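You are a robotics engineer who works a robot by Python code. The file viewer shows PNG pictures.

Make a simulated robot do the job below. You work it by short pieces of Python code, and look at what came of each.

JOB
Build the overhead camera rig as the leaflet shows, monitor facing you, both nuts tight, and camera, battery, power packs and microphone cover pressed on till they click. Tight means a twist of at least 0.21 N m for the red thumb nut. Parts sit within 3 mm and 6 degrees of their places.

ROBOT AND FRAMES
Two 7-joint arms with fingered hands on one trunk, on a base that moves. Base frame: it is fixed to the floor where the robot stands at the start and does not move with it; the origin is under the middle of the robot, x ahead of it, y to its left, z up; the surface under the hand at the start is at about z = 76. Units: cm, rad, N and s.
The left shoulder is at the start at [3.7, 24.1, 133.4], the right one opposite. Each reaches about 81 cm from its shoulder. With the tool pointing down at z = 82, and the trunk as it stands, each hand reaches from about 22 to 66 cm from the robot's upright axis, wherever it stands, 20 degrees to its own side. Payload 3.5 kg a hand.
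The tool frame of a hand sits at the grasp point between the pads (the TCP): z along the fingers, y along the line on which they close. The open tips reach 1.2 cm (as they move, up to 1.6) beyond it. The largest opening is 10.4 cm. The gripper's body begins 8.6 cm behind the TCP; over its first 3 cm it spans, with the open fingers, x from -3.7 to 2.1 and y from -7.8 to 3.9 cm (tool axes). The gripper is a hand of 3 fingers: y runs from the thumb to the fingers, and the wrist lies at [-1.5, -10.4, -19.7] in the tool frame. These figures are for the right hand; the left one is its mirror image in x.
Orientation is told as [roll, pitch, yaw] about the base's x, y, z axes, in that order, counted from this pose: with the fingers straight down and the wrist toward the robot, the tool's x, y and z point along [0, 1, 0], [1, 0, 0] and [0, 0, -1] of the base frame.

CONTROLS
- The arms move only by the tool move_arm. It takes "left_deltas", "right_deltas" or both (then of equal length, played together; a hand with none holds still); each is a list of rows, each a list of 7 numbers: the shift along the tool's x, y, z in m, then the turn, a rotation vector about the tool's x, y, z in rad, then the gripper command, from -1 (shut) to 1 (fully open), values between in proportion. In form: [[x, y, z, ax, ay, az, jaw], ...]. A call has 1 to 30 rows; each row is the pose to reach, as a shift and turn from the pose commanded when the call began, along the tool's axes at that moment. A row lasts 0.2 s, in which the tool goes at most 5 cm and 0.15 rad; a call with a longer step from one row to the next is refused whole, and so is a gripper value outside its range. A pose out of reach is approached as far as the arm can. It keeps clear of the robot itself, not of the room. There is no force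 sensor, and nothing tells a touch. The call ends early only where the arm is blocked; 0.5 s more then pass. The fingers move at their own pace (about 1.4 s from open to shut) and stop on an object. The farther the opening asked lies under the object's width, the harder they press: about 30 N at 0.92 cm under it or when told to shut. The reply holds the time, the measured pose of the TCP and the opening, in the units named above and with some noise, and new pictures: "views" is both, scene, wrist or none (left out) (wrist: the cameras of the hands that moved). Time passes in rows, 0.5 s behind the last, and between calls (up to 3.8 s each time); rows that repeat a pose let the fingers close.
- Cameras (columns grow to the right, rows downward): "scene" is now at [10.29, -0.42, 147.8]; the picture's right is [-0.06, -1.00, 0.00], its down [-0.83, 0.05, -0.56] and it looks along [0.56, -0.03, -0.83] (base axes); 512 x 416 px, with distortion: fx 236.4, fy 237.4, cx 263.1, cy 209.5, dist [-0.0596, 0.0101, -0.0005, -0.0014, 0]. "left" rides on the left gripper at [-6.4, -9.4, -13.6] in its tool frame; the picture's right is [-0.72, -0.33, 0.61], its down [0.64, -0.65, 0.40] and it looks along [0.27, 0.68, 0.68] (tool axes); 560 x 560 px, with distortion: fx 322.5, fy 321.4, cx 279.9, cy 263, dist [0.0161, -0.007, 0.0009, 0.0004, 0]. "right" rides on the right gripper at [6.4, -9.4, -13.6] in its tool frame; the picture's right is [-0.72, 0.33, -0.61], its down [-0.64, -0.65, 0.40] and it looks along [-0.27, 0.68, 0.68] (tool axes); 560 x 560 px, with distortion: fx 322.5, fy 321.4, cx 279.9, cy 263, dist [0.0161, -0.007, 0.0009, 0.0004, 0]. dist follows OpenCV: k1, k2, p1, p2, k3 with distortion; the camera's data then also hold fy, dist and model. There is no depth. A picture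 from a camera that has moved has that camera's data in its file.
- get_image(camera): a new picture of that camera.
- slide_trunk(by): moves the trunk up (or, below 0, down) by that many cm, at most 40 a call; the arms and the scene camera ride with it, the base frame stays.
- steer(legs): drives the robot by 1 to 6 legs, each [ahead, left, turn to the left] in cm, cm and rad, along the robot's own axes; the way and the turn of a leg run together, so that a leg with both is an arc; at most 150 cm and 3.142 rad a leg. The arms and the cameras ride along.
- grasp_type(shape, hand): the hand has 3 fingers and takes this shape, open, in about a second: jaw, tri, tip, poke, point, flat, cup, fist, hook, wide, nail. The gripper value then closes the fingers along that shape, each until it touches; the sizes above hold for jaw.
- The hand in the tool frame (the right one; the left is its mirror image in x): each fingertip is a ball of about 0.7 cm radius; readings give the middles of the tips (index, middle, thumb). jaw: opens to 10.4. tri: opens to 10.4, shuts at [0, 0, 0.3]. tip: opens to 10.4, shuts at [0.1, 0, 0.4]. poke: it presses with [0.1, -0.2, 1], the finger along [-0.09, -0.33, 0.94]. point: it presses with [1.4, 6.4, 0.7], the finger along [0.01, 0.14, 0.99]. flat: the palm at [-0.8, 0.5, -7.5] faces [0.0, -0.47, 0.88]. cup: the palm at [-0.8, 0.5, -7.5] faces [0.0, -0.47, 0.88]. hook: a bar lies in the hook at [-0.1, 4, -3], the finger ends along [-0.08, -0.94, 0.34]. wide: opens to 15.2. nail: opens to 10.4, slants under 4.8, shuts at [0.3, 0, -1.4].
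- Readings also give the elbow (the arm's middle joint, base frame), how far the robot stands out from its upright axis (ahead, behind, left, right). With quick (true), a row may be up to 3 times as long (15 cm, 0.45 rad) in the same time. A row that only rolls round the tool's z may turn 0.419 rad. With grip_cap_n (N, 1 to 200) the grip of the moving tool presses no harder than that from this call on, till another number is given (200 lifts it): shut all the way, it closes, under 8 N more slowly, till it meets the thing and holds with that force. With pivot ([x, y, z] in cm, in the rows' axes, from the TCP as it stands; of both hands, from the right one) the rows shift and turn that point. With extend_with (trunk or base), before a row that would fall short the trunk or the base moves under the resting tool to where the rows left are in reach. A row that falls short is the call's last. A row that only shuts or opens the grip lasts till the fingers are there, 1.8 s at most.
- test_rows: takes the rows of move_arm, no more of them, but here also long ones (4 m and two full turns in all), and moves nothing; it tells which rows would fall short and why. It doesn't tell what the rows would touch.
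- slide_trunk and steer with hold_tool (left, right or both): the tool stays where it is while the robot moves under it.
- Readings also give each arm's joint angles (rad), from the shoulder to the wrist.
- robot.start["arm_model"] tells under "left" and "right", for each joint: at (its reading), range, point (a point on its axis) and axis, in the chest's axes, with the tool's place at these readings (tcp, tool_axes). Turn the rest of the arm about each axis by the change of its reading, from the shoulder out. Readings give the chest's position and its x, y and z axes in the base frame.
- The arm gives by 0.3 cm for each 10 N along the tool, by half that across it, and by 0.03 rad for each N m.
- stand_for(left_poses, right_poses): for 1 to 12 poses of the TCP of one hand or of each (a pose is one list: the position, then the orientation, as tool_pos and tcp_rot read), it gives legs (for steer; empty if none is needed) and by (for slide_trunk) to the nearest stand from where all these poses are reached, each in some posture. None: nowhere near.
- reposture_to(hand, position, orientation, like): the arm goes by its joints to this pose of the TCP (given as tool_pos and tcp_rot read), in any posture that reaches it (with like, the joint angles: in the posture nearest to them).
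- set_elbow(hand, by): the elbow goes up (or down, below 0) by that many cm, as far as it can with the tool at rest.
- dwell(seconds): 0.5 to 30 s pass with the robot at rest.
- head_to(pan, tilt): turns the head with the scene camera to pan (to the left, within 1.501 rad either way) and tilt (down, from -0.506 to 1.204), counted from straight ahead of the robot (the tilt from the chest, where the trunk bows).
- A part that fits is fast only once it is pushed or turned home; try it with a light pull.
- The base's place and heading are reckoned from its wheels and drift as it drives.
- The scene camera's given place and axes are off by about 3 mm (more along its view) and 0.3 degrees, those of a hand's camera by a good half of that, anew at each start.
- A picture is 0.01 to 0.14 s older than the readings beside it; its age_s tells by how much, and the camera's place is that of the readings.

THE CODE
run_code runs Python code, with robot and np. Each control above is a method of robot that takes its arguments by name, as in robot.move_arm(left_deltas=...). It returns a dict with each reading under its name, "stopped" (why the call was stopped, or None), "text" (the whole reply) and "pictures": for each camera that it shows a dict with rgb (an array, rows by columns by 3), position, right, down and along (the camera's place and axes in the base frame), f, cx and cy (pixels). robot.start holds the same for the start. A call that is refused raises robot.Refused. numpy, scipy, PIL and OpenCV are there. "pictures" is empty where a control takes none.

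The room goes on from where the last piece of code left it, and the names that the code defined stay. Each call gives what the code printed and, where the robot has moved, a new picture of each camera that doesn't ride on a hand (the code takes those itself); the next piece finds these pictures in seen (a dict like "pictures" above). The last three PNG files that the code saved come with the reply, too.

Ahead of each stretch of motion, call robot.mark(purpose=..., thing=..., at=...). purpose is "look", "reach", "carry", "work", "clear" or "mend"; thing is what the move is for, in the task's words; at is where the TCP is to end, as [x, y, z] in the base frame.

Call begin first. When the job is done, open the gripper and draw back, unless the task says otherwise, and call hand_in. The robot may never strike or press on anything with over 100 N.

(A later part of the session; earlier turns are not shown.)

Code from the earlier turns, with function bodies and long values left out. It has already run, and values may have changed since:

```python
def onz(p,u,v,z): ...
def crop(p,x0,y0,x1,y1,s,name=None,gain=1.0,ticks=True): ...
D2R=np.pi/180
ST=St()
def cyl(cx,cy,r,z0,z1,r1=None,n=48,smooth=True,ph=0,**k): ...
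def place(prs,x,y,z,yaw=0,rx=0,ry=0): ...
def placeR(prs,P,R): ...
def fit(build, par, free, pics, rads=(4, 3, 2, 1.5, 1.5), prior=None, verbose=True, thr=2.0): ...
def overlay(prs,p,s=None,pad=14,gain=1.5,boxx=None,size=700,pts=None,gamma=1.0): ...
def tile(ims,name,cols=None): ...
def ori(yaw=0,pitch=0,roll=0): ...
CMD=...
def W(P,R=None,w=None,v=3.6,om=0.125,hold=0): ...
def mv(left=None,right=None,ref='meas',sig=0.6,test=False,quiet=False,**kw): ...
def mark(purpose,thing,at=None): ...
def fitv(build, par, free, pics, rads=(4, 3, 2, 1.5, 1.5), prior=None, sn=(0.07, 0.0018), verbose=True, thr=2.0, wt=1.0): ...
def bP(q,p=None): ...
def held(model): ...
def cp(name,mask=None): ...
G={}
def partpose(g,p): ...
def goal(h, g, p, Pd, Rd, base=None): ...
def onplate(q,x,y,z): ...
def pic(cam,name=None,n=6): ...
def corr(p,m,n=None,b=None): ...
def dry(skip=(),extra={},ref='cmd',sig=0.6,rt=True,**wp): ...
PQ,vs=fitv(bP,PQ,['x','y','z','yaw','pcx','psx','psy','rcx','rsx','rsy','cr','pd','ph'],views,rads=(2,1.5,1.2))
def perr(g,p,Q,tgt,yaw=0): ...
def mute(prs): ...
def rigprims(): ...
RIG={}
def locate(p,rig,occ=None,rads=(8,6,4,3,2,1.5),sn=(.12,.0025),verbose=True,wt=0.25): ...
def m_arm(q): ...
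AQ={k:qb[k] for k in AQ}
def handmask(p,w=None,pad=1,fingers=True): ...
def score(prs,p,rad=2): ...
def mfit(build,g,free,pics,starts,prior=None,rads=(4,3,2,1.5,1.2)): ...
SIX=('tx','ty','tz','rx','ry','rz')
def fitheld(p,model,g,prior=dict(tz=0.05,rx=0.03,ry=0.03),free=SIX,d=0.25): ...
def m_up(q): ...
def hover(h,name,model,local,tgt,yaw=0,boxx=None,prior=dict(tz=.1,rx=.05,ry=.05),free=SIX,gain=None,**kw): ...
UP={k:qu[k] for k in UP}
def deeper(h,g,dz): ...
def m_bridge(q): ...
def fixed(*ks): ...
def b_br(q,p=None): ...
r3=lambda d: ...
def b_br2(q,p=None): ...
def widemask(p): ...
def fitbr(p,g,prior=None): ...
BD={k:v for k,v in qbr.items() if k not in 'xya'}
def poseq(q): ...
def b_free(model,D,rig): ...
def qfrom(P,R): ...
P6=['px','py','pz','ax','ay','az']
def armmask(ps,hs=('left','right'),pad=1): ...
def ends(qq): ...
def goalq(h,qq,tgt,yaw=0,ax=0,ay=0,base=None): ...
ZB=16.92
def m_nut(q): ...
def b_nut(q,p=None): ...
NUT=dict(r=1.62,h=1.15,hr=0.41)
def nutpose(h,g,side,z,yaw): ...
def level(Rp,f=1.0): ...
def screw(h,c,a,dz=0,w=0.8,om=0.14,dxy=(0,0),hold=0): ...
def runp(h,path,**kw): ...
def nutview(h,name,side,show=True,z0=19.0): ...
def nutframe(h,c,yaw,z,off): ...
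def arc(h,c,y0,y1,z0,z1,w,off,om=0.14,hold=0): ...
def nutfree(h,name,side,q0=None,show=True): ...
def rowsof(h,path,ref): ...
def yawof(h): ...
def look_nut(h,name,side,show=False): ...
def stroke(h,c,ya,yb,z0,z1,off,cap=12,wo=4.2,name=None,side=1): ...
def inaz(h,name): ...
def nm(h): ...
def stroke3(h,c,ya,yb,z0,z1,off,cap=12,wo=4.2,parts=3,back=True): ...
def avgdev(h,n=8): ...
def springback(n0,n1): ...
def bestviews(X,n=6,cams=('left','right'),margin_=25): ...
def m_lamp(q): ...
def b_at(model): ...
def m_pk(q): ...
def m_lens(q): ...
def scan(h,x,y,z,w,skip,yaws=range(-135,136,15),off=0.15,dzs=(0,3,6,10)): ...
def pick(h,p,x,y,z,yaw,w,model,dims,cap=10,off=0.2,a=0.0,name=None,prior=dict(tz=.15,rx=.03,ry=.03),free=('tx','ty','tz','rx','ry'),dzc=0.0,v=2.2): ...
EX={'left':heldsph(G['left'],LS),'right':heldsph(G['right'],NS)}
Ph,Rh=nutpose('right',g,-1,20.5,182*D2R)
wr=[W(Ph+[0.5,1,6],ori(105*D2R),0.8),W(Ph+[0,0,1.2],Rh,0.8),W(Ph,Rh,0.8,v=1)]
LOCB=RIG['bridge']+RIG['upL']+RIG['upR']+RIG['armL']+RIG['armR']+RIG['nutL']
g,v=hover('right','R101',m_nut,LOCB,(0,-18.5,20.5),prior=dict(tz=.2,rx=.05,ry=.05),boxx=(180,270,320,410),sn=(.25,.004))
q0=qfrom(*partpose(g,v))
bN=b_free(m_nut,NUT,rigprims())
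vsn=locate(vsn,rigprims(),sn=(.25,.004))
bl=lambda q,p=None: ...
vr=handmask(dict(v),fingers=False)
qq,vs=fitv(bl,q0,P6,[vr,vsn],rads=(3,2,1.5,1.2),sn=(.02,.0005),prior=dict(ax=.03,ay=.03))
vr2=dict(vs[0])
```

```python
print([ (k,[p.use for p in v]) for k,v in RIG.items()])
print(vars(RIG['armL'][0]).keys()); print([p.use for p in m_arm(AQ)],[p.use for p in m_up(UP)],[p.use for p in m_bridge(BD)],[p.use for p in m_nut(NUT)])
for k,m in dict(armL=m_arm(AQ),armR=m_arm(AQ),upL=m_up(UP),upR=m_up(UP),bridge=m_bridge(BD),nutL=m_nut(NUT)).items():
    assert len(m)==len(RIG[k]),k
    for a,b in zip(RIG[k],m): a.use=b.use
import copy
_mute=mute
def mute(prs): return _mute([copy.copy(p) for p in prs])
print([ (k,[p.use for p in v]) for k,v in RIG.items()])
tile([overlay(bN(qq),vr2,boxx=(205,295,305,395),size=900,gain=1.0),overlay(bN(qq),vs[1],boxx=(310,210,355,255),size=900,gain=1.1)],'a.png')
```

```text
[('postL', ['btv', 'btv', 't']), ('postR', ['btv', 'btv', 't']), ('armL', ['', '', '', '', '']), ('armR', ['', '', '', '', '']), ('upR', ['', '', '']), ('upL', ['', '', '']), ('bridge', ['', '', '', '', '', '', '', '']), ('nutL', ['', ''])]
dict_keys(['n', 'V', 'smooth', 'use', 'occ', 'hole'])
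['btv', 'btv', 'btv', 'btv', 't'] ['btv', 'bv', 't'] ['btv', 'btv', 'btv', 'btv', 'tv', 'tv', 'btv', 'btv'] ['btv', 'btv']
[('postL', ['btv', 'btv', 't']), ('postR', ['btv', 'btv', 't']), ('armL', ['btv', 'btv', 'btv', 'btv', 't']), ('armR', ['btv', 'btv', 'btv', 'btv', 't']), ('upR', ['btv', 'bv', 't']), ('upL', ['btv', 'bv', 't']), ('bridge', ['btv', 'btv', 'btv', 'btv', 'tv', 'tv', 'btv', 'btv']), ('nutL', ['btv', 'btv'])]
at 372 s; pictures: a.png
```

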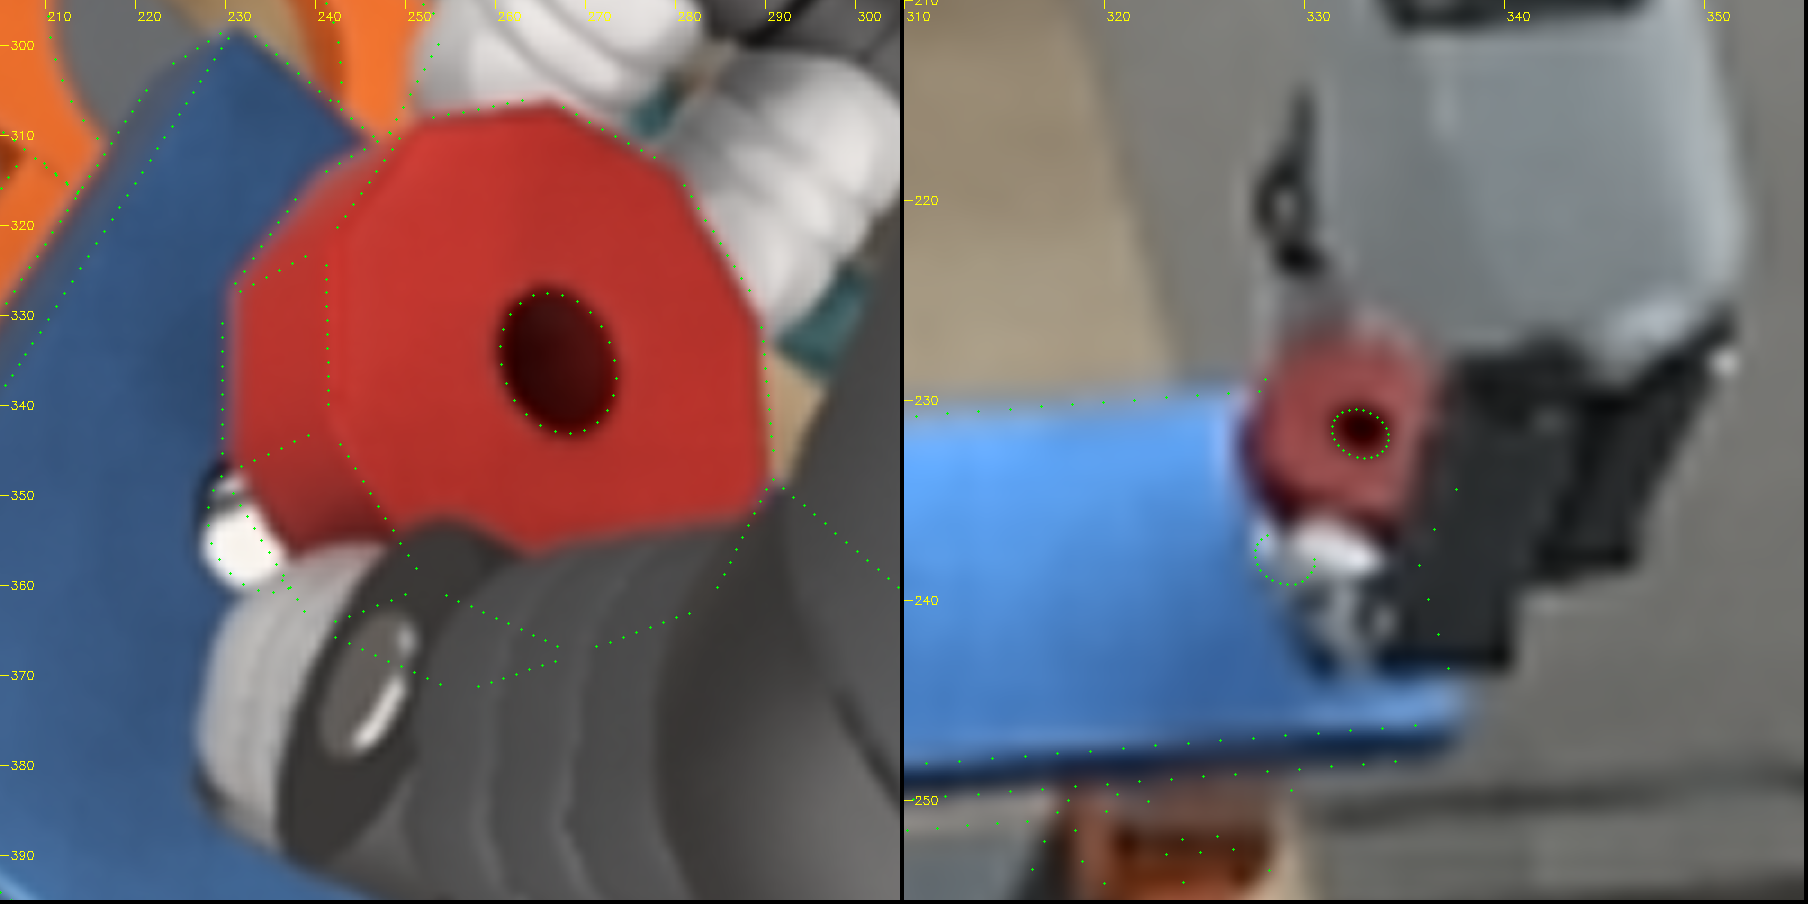

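```python
P0,R0=CMD['right']; d=np.array([0.11,0.15,0])
mark('work','red thumb nut',P0+d-[0,0,1.9])
mv(right=[W(P0+d-[0,0,0.6],R0,0.8,v=0.5),W(P0+d-[0,0,1.45],R0,0.8,v=0.28)],ref='cmd')
G['right']=deeper('right',G['right'],1.2-G['right']['tz'])
g,v=nutview('right','R102',-1)
```

```text
right t=373.7 [ 53.1  -83.14  97.81] rpy [  -0.17   -0.52 -178.26] dev [0.02 0.1  0.45] drot(mrad) [ 0.  4. -4.] w 2.02 elb [ 42. -97. 127.] q [ 0.77  0.76 -1.09  1.27  1.47 -1.8  -2.48]
score 0.71 {'tx': -0.324, 'ty': 0.031, 'tz': 1.202, 'rx': -0.055, 'ry': -0.047, 'rz': -0.474}
right part rel. target [-0.05  0.01 19.46] deg [  -3.58    5.01 -150.93]
tips [[0.72, 1.63, 0.42], [-1.07, 1.59, 0.25], [0.03, -2.35, 0.46]]
at 374 s; pictures: scene, right.png
```

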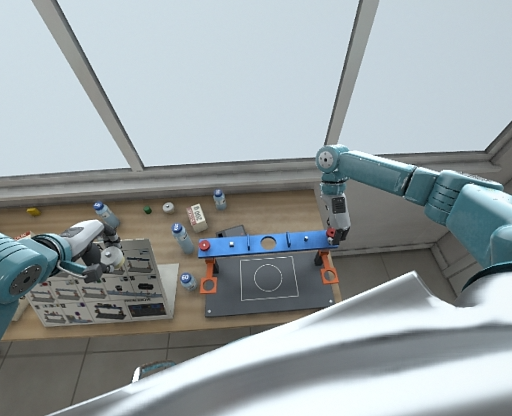

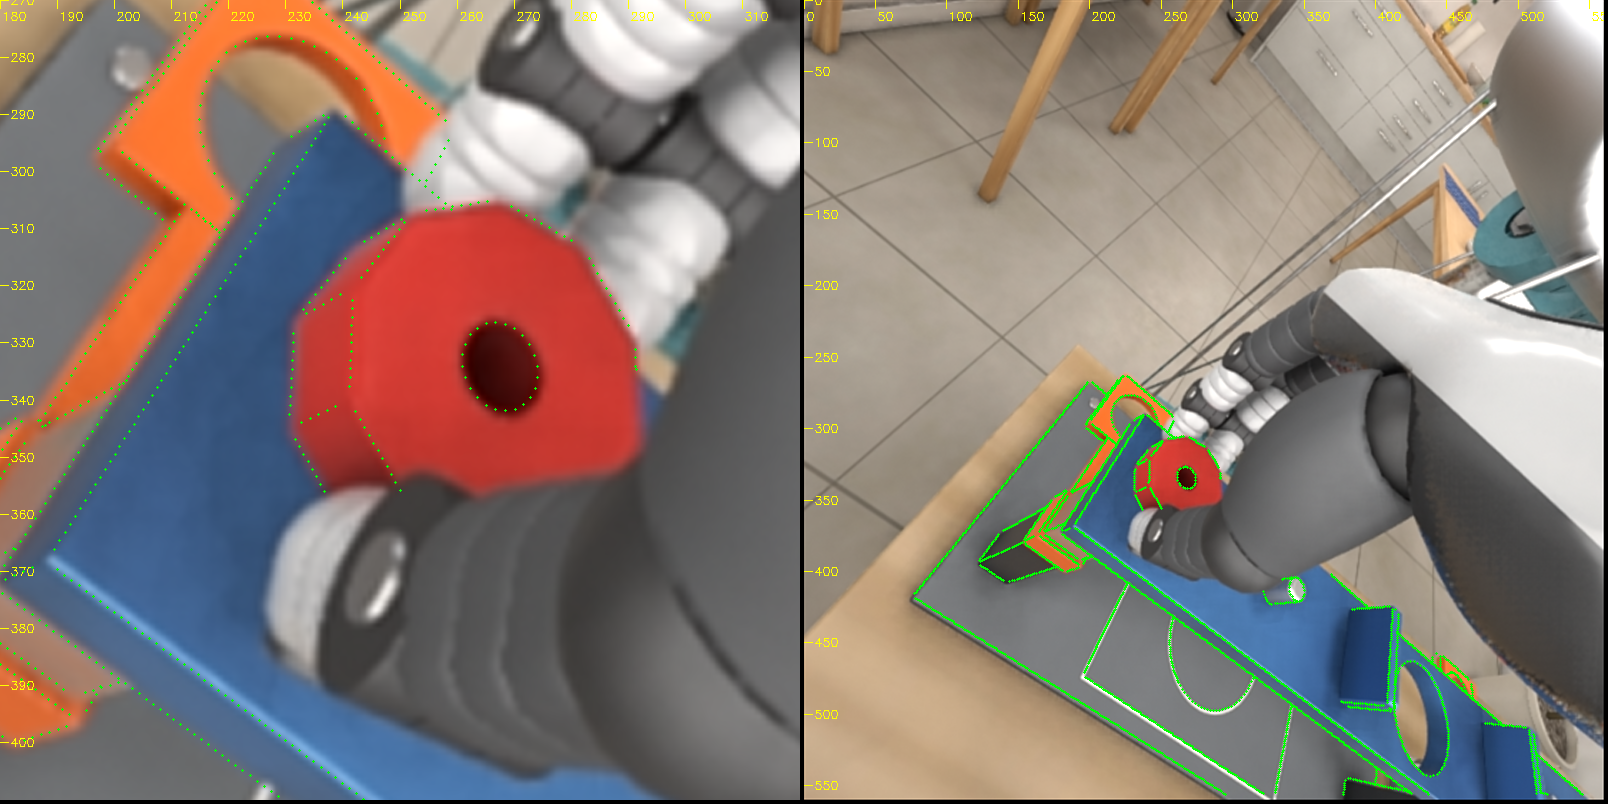

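```python
P0,R0=CMD['right']; cR=P0+R0@[-0.32,0.0,1.1]; print(cR)
runp('right',screw('right',cR,-70*D2R,dz=0.05,dxy=(0.03,-0.02)))
g,v=nutview('right','R103',-1)
```

```text
[ 53.06 -82.92  96.26]
right t=375.9 [ 52.82 -82.95  97.82] rpy [ -0.4   -0.06 112.3 ] dev [0.03 0.12 0.41] drot(mrad) [-2. -6.  5.] w 2.01 elb [  35. -105.  128.] q [ 0.42  1.03 -0.79  1.5   1.76 -1.18 -1.62]
score 0.79 {'tx': -0.394, 'ty': 0.07, 'tz': 1.194, 'rx': -0.057, 'ry': 0.0, 'rz': -0.497}
right part rel. target [ 0.13  0.06 19.48] deg [  2.1   -3.12 141.24]
tips [[0.72, 1.63, 0.42], [-1.05, 1.69, 0.38], [-0.13, -2.41, 0.47]]
at 376 s; pictures: scene, right.png
```

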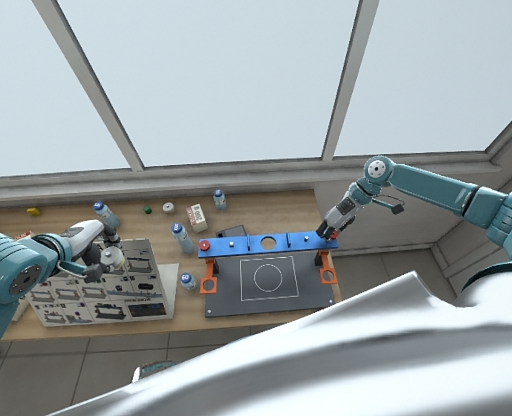

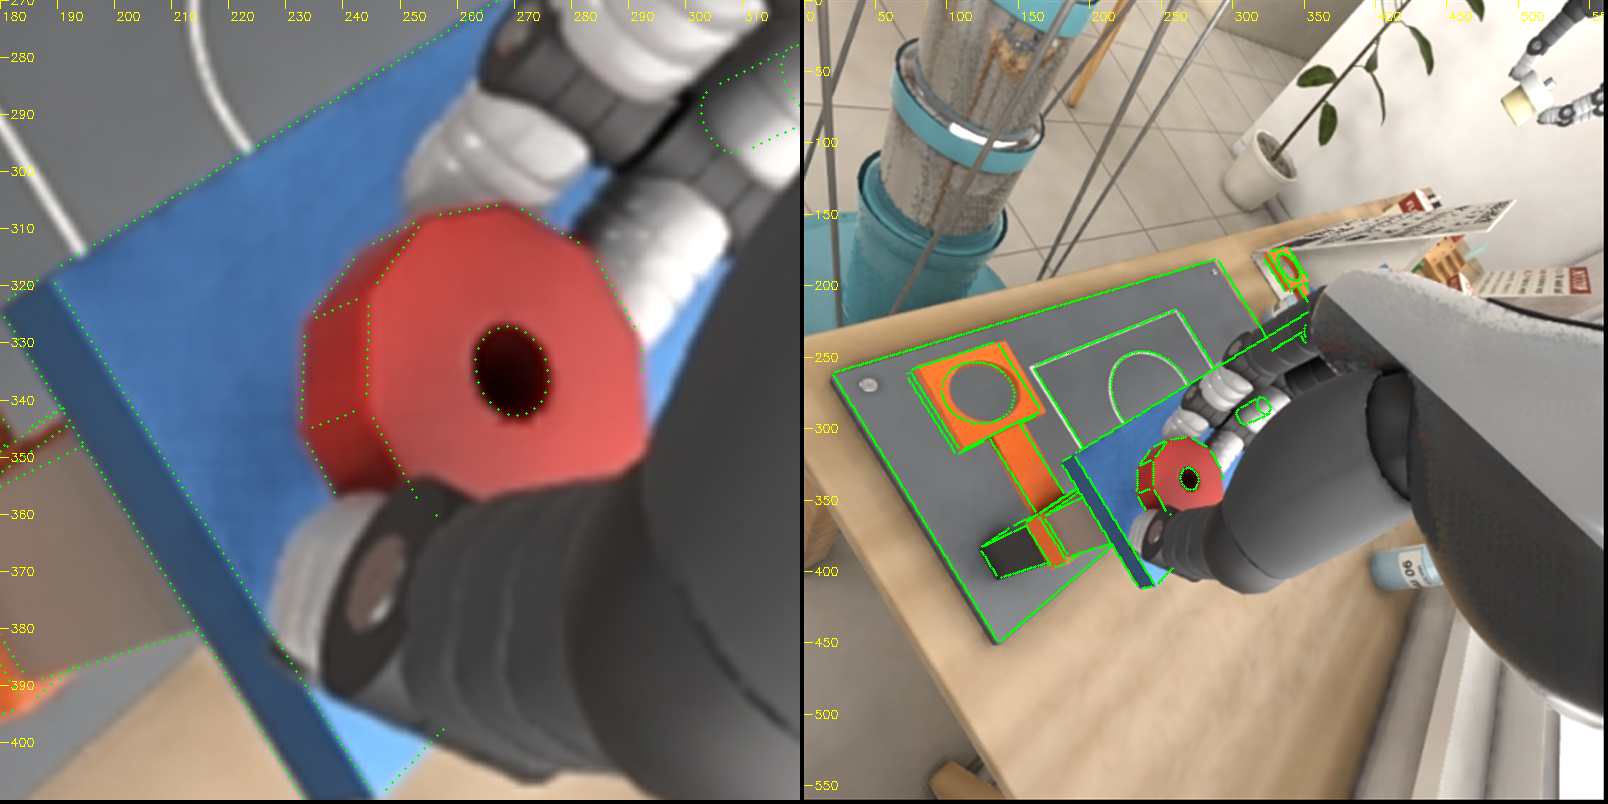

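```python
P0,R0=CMD['right']; cR=P0+R0@[-0.36,0.04,1.1]; print(cR)
runp('right',screw('right',cR,-60*D2R,dz=0.05,dxy=(-0.17,-0.07)))
g,v=nutview('right','R104',-1)
```

```text
[ 53.11 -82.89  96.31]
right t=377.8 [ 52.68 -82.7   97.77] rpy [-0.52 -0.46 52.26] dev [0.05 0.07 0.31] drot(mrad) [-2. -7.  4.] w 2.01 elb [  30. -109.  131.] q [ 0.02  1.23 -0.68  1.92  0.99 -0.46 -0.05]
score 0.77 {'tx': -0.419, 'ty': 0.088, 'tz': 1.187, 'rx': -0.06, 'ry': -0.035, 'rz': -0.484}
right part rel. target [-0.11  0.04 19.53] deg [-2.15 -4.61 79.92]
tips [[0.72, 1.63, 0.42], [-1.05, 1.69, 0.38], [0.0, -2.44, 0.4]]
at 378 s; pictures: scene, right.png
```

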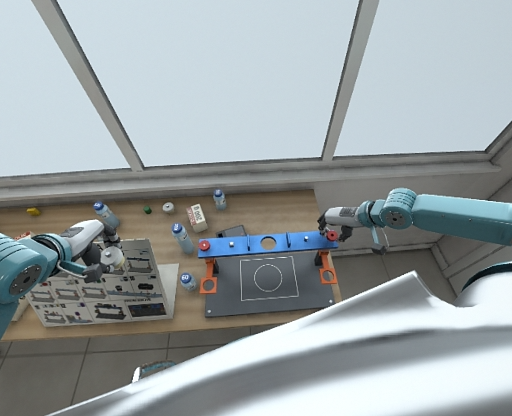

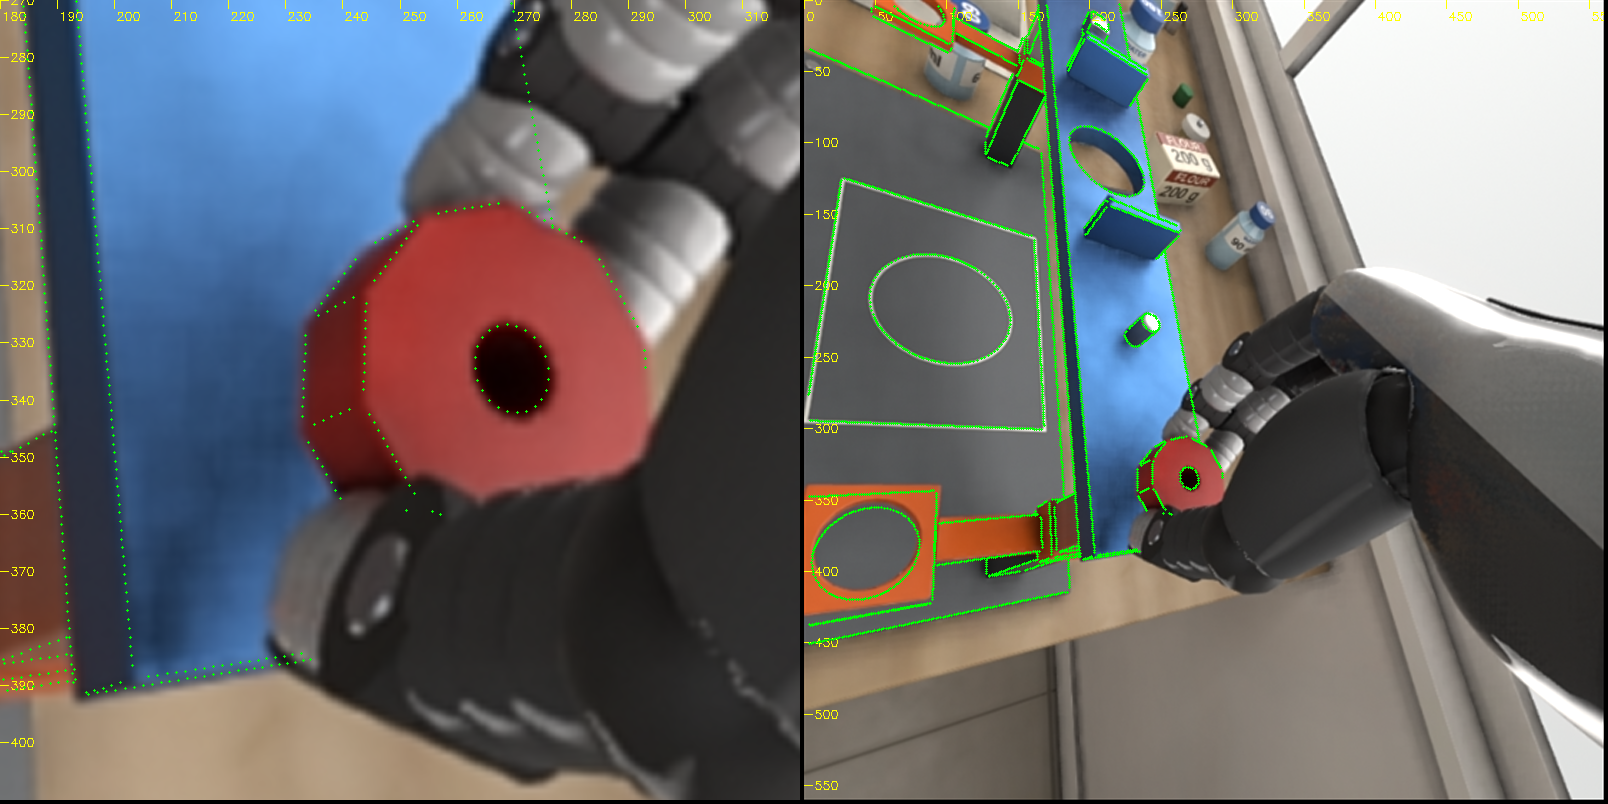

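```python
v0=locate(handmask(cp('R100')),LOCB,sn=(.25,.004))
def b_stud(q,p=None): return placeR([cyl(0,0,q['r'],0,q['h'],n=32)],onplate(PQ,q['x'],q['y'],ZB+BD['t']),np.eye(3))
qs=mfit(b_stud,dict(x=0,y=-18.5,r=0.38,h=1.35),['x','y','r','h'],[v0],[{},{'x':.1},{'y':.1},{'x':-.1},{'y':-.1}],prior=dict(h=.1))
ims=[overlay(b_stud(qs)+RIG['bridge'],v0,boxx=(135,415,180,460),size=620,gain=1.0)]
# bridge pose against the plate in several views
def b_b(q,p=None): return bP(PQ)+placeR(m_bridge(BD),*poseq(q))+RIG['postL']+RIG['postR']+mute(RIG['armL']+RIG['armR']+RIG['upL']+RIG['upR'])
vv=[handmask(cp(n)) for n in['R100','R104','R103','R101']]
qb,vs=fitv(b_b,dict(px=0,py=0,pz=ZB,ax=0,ay=0,az=0),P6,[locate(x,rigprims(),sn=(.25,.004),verbose=False) for x in vv],rads=(3,2,1.5,1.2),sn=(.2,.004),wt=.3); ends(qb)
ims+=[crop(cp('R100'),135,415,180,460,620/45,gain=1.0),crop(cp('R101'),210,330,255,375,620/45,gain=1.0)]
tile(ims,'a.png')
```

```text
fit:  | rms 0.08 n 1269
    R100 [-0.24  0.3  -0.2 ] [-3.2  2.5  1.1]
score 0.77 {'x': -0.017, 'y': -18.405, 'r': 0.293, 'h': 1.428}
fit: px=-0.025(0.023), py=-0.049(0.019), pz=16.936(0.026), ax=-0.002(0.001), ay=0.006(0.003), az=0.002(0.001) | rms 0.07 n 4815
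    R100 [ 0.08  0.09 -0.05] [ 2.2 -1.2 -0.5]
    R104 [0.04 0.04 0.03] [ 1.3 -1.1 -0.4]
    R103 [-0.01  0.01 -0.06] [0.2 0.8 1.5]
    R101 [-0.03 -0.04 -0.03] [-0.1  0.4 -0.7]
  hole 1 [-0.05 -0.05 16.91]
  hole -1 [ 0.   -0.05 16.97]
at 378 s; pictures: a.png
```

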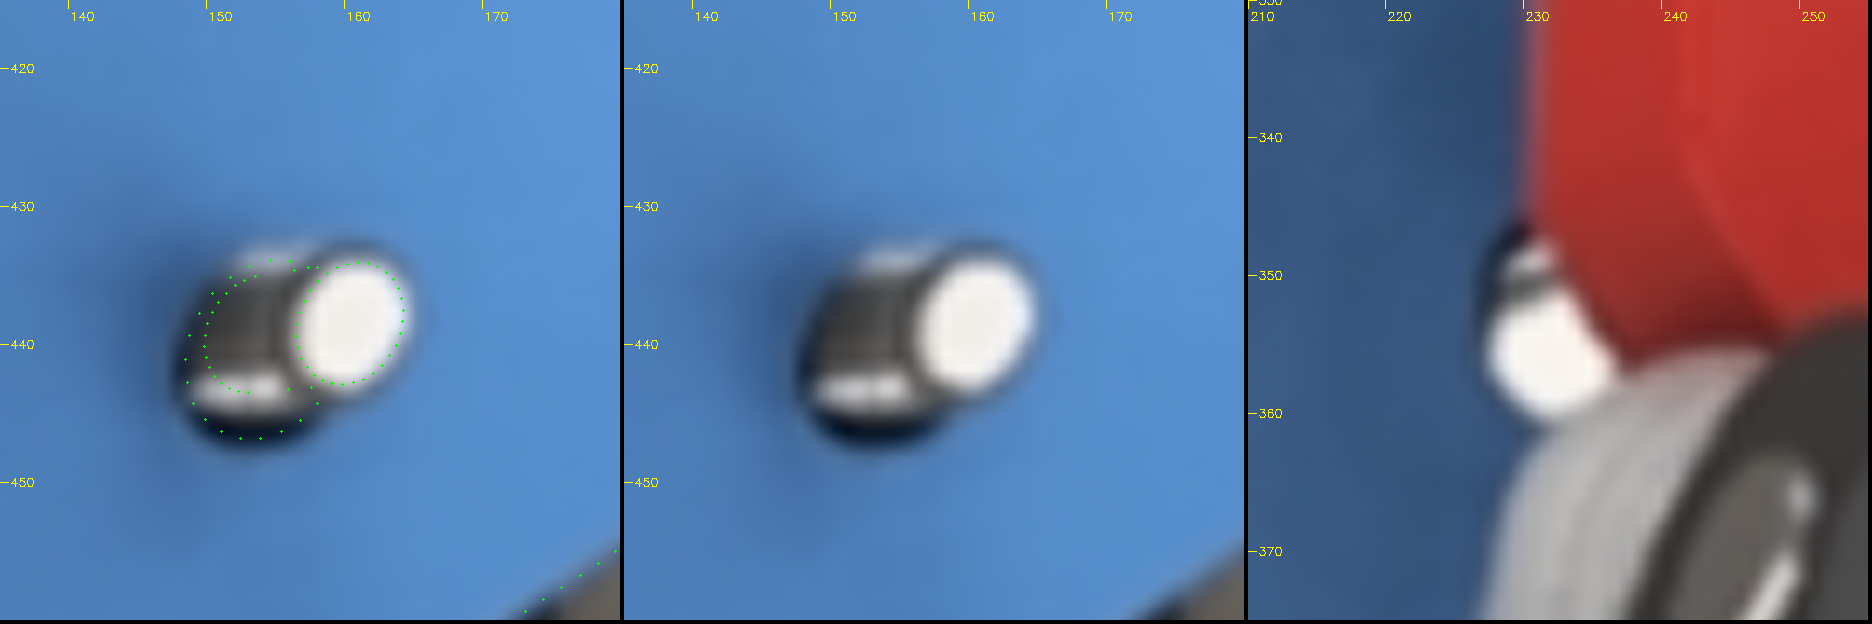

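```python
P0,R0=CMD['right']; cR=P0+R0@[-0.40,0.06,1.1]; print(cR)
runp('right',screw('right',cR,-45*D2R,dz=-0.05,dxy=(0.09,0.08)))
g,v=nutview('right','R105',-1)
```

```text
[ 52.98 -82.97  96.36]
right t=379.4 [ 52.89 -82.43  97.72] rpy [-0.23 -0.4   7.22] dev [-0.07  0.07  0.31] drot(mrad) [-1. -2.  4.] w 1.87 elb [  23. -105.  122.] q [-0.27  0.83 -0.3   2.1   0.15 -1.03  0.87]
score 0.70 {'tx': -0.381, 'ty': 0.045, 'tz': 1.181, 'rx': -0.053, 'ry': -0.096, 'rz': -0.413}
right part rel. target [ 0.22  0.2  19.41] deg [-6.19 -0.66 31.61]
tips [[0.49, 1.55, 0.47], [-1.06, 1.49, 0.29], [0.09, -2.44, 0.4]]
at 379 s; pictures: scene, right.png
```

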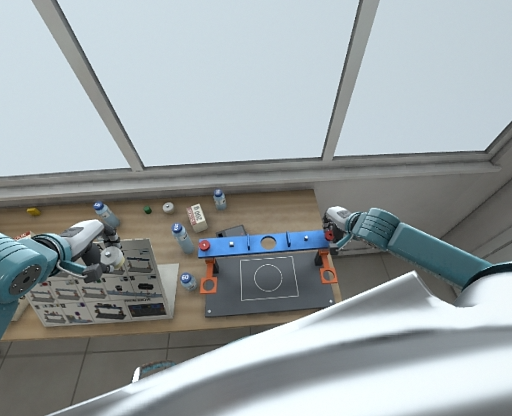

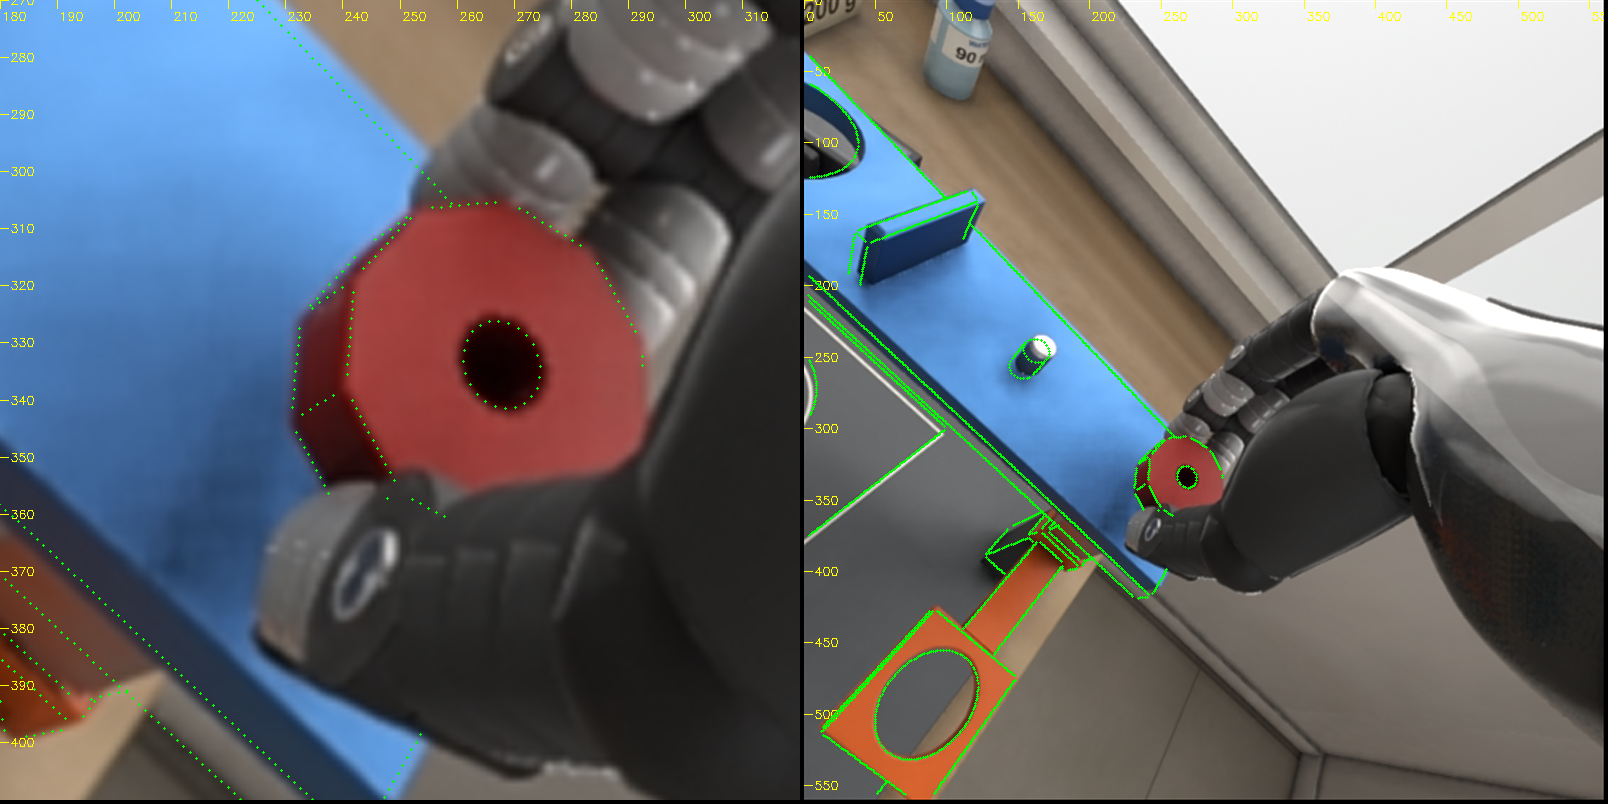

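```python
def mlocate(p,rig,occ=None,d=0.3,sn=(.25,.004)):
    best=None
    for s_ in[(0,0,0),(d,0,0),(-d,0,0),(0,d,0),(0,-d,0),(0,0,d),(0,0,-d)]:
        v=locate(corr(p,np.r_[s_,0,0,0]),rig,occ,rads=(5,4,3,2,1.5),sn=sn,verbose=False); sc=score(rig+(mute(occ) if occ else []),v)
        if best is None or sc>best[0]: best=(sc,v)
    print('view score %.2f'%best[0],best[1]['position']-p['position']); return best[1]
RIG['bridge']=place(m_bridge(BD),*onplate(PQ,-0.02,-0.05,16.93),PQ['yaw'])
LOCB=RIG['bridge']+RIG['upL']+RIG['upR']+RIG['nutL']
for n in['R102','R103','R104','R105']:
    p=cp(n); gg=fitheld(p,m_nut,dict(G['right'],rx=0,ry=0,rz=-0.47),prior=dict(tz=.02,rx=.1,ry=.1),d=0.15)
    v=mlocate(handmask(cp(n)),LOCB+RIG['postR']+bP(PQ),held(m_nut)(gg,p)); perr(gg,v,PQ,(0,-18.5,0))
handmask(v,fingers=False)
tile([overlay(rigprims()+held(m_nut)(gg,v),v,boxx=(180,270,320,410),size=800,gain=1.1),overlay(rigprims()+held(m_nut)(gg,v),v,boxx=(0,100,460,560),size=900,gain=1.1)],'a.png')
```

```text
score 0.71 {'tx': -0.322, 'ty': 0.02, 'tz': 1.185, 'rx': -0.055, 'ry': -0.052, 'rz': -0.473}
view score 0.73 [-0.04 -0.35 -0.1 ]
right part rel. target [-0.05 -0.03 19.48] deg [  -3.88    5.41 -150.97]
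score 0.79 {'tx': -0.382, 'ty': 0.055, 'tz': 1.173, 'rx': -0.058, 'ry': 0.007, 'rz': -0.497}
view score 0.69 [-0.06 -0.27 -0.04]
right part rel. target [ 0.11  0.   19.49] deg [  2.9   -3.39 141.01]
score 0.77 {'tx': -0.42, 'ty': 0.077, 'tz': 1.175, 'rx': -0.055, 'ry': -0.041, 'rz': -0.48}
view score 0.92 [-0.15 -0.16  0.09]
right part rel. target [-0.07  0.02 19.43] deg [-2.2  -4.48 79.84]
score 0.70 {'tx': -0.4, 'ty': 0.035, 'tz': 1.174, 'rx': -0.024, 'ry': -0.145, 'rz': -0.379}
view score 0.74 [-0.4  -0.05 -0.29]
right part rel. target [-0.25  0.14 19.45] deg [-8.94 -1.02 29.  ]
at 379 s; pictures: a.png
```

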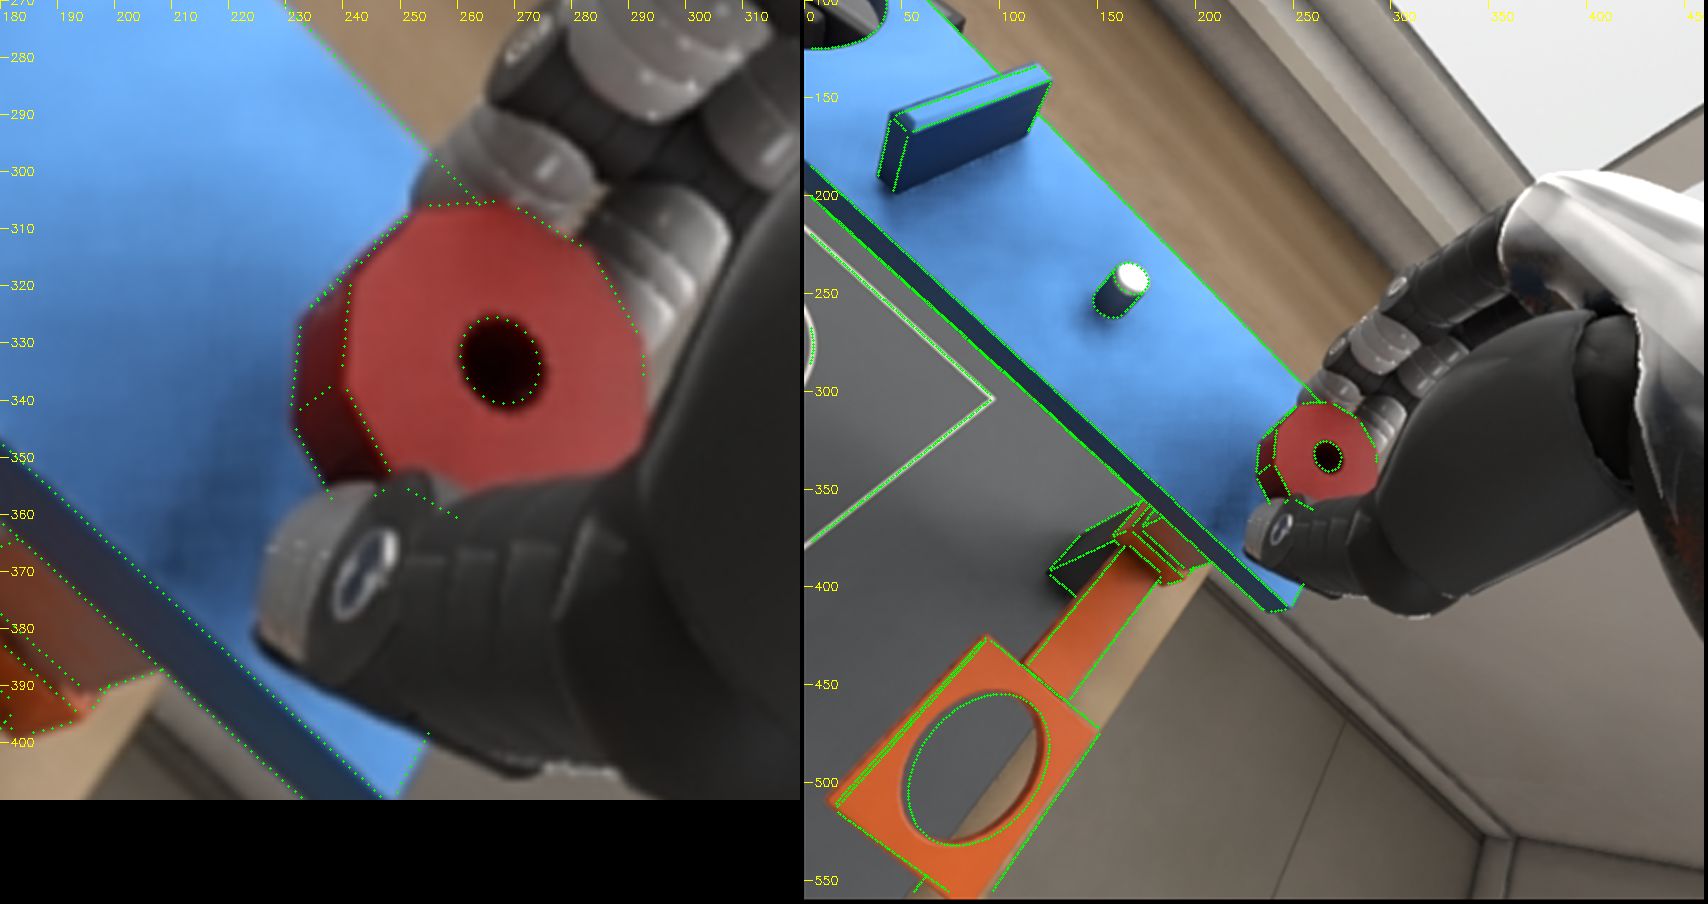

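```python
P0,R0=CMD['right']
mark('mend','red thumb nut',P0+[0.18,-0.08,0.7])
mv(right=[W(P0+[0.03,0,0.5],R0,0.8,v=0.5),W(P0+[0.18,-0.08,0.7],R0,0.8,v=0.3)],ref='cmd')
def nutv(name,show=True):
    p=pic('right',name); gg=G['right']=mfit(held(m_nut),G['right'],SIX,[handmask(p,fingers=False)],[{},{'ry':.08},{'rx':.05},{'ry':.08,'rx':.05},{'rz':-.08}],dict(tz=.03,rx=.1,ry=.1))
    v=mlocate(handmask(cp(name)),LOCB+RIG['postR']+bP(PQ),held(m_nut)(gg,p)); perr(gg,v,PQ,(-0.04,-18.45,0)); handmask(v,fingers=False)
    tile([overlay(rigprims()+held(m_nut)(gg,v),v,boxx=(210,285,310,385),size=900,gain=1.1),overlay(rigprims()+held(m_nut)(gg,v),v,boxx=(0,100,460,560),size=800,gain=1.1)],'a.png'); return gg,v
g,v=nutv('R106')
```

```text
right t=380.5 [ 53.07 -82.61  98.15] rpy [-0.34 -0.29  7.16] dev [-0.06 -0.03  0.04] drot(mrad) [-3. -0.  3.] w 1.87 elb [  23. -105.  122.] q [-0.26  0.83 -0.29  2.11  0.16 -1.04  0.87]
score 0.72 {'tx': -0.394, 'ty': 0.011, 'tz': 1.175, 'rx': -0.024, 'ry': -0.067, 'rz': -0.44}
view score 0.81 [-0.03 -0.14 -0.08]
right part rel. target [ 0.08  0.02 19.79] deg [-4.46 -0.98 32.41]
at 381 s; pictures: scene, a.png
```

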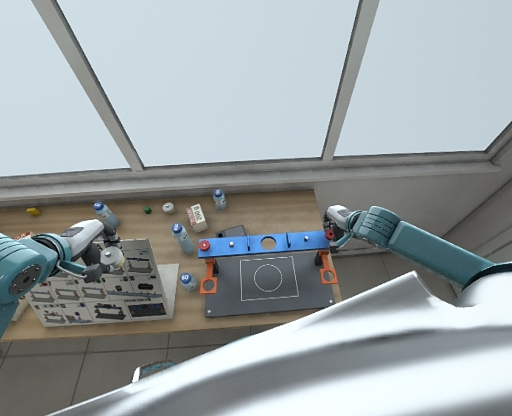

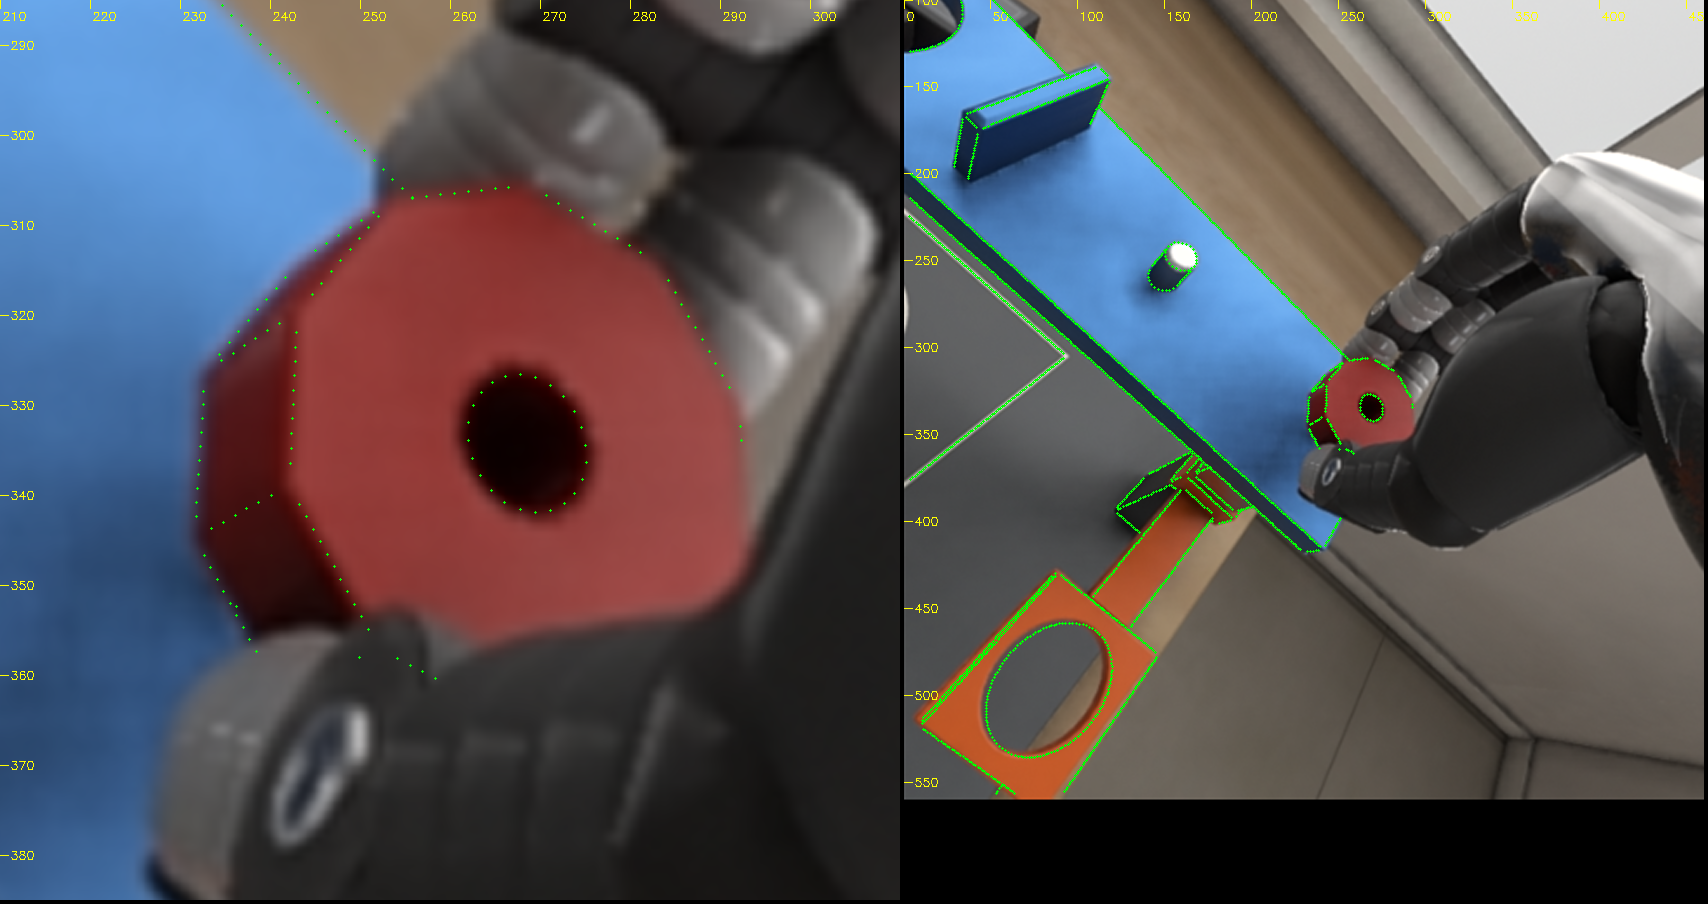

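```python
p=handmask(cp('R106'),fingers=False)
for hr in(0.41,0.45):
  for ry in(-0.03,-0.08,-0.13):
    gg=fit(held(m_nut),dict(g,ry=ry,hr=hr),SIX,[p],rads=(2.5,2,1.5,1.2),prior=dict(tz=.03,rx=.2,ry=.2),verbose=False); print(hr,ry,'%.3f'%score(held(m_nut)(gg,p),p),r3({k:gg[k] for k in SIX})); perr(gg,v,PQ,(-0.04,-18.45,0))
```

```text
0.41 -0.03 0.716 {'tx': -0.392, 'ty': 0.006, 'tz': 1.169, 'rx': -0.022, 'ry': -0.067, 'rz': -0.441}
right part rel. target [ 0.07  0.02 19.79] deg [-4.48 -0.88 32.45]
0.41 -0.08 0.716 {'tx': -0.392, 'ty': 0.006, 'tz': 1.169, 'rx': -0.023, 'ry': -0.067, 'rz': -0.44}
right part rel. target [ 0.07  0.02 19.79] deg [-4.47 -0.92 32.41]
0.41 -0.13 0.716 {'tx': -0.392, 'ty': 0.006, 'tz': 1.169, 'rx': -0.023, 'ry': -0.067, 'rz': -0.44}
right part rel. target [ 0.07  0.02 19.79] deg [-4.47 -0.93 32.41]
0.45 -0.03 0.802 {'tx': -0.396, 'ty': 0.011, 'tz': 1.177, 'rx': -0.017, 'ry': -0.071, 'rz': -0.442}
right part rel. target [ 0.08  0.02 19.78] deg [-4.68 -0.56 32.47]
0.45 -0.08 0.804 {'tx': -0.395, 'ty': 0.011, 'tz': 1.179, 'rx': -0.017, 'ry': -0.071, 'rz': -0.436}
right part rel. target [ 0.08  0.02 19.78] deg [-4.64 -0.56 32.15]
0.45 -0.13 0.804 {'tx': -0.395, 'ty': 0.011, 'tz': 1.178, 'rx': -0.017, 'ry': -0.071, 'rz': -0.436}
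right part rel. target [ 0.08  0.02 19.78] deg [-4.64 -0.56 32.15]
at 381 s; pictures: none, as the robot has not moved
```

```python
NUT['hr']=0.45; g=G['right']=gg
Pp,Rp=partpose(g,v); Rd=level(Rp,1.0)
P1,R1=goal('right',g,v,onplate(PQ,-0.04,-18.45,19.75),Rd); P2,R2=goal('right',g,v,onplate(PQ,-0.04,-18.45,19.0),Rd)
print(CMD['right'][0],P1,P2)
mark('work','red thumb nut',P2)
mv(right=[W(P1,R1,0.8,v=0.3,om=0.04),W(P2,R2,0.8,v=0.2)],ref='cmd')
G['right'].update(ry=-0.1)
g,v=nutv('R107')
```

```text
[ 53.14 -82.58  98.11] [ 53.1  -82.68  98.1 ] [ 53.1  -82.68  97.35]
right t=382.5 [ 53.07 -82.58  97.82] rpy [4.07 0.69 7.34] dev [-0.03  0.1   0.47] drot(mrad) [-3. -5.  5.] w 1.99 elb [  23. -106.  123.] q [-0.28  0.86 -0.26  2.08  0.26 -0.95  0.87]
score 0.84 {'tx': -0.466, 'ty': 0.089, 'tz': 1.155, 'rx': -0.052, 'ry': -0.058, 'rz': -0.492}
view score 0.69 [-0.13 -0.14 -0.  ]
right part rel. target [ 0.11 -0.07 19.45] deg [ 0.18 -2.47 35.27]
at 382 s; pictures: scene, a.png
```

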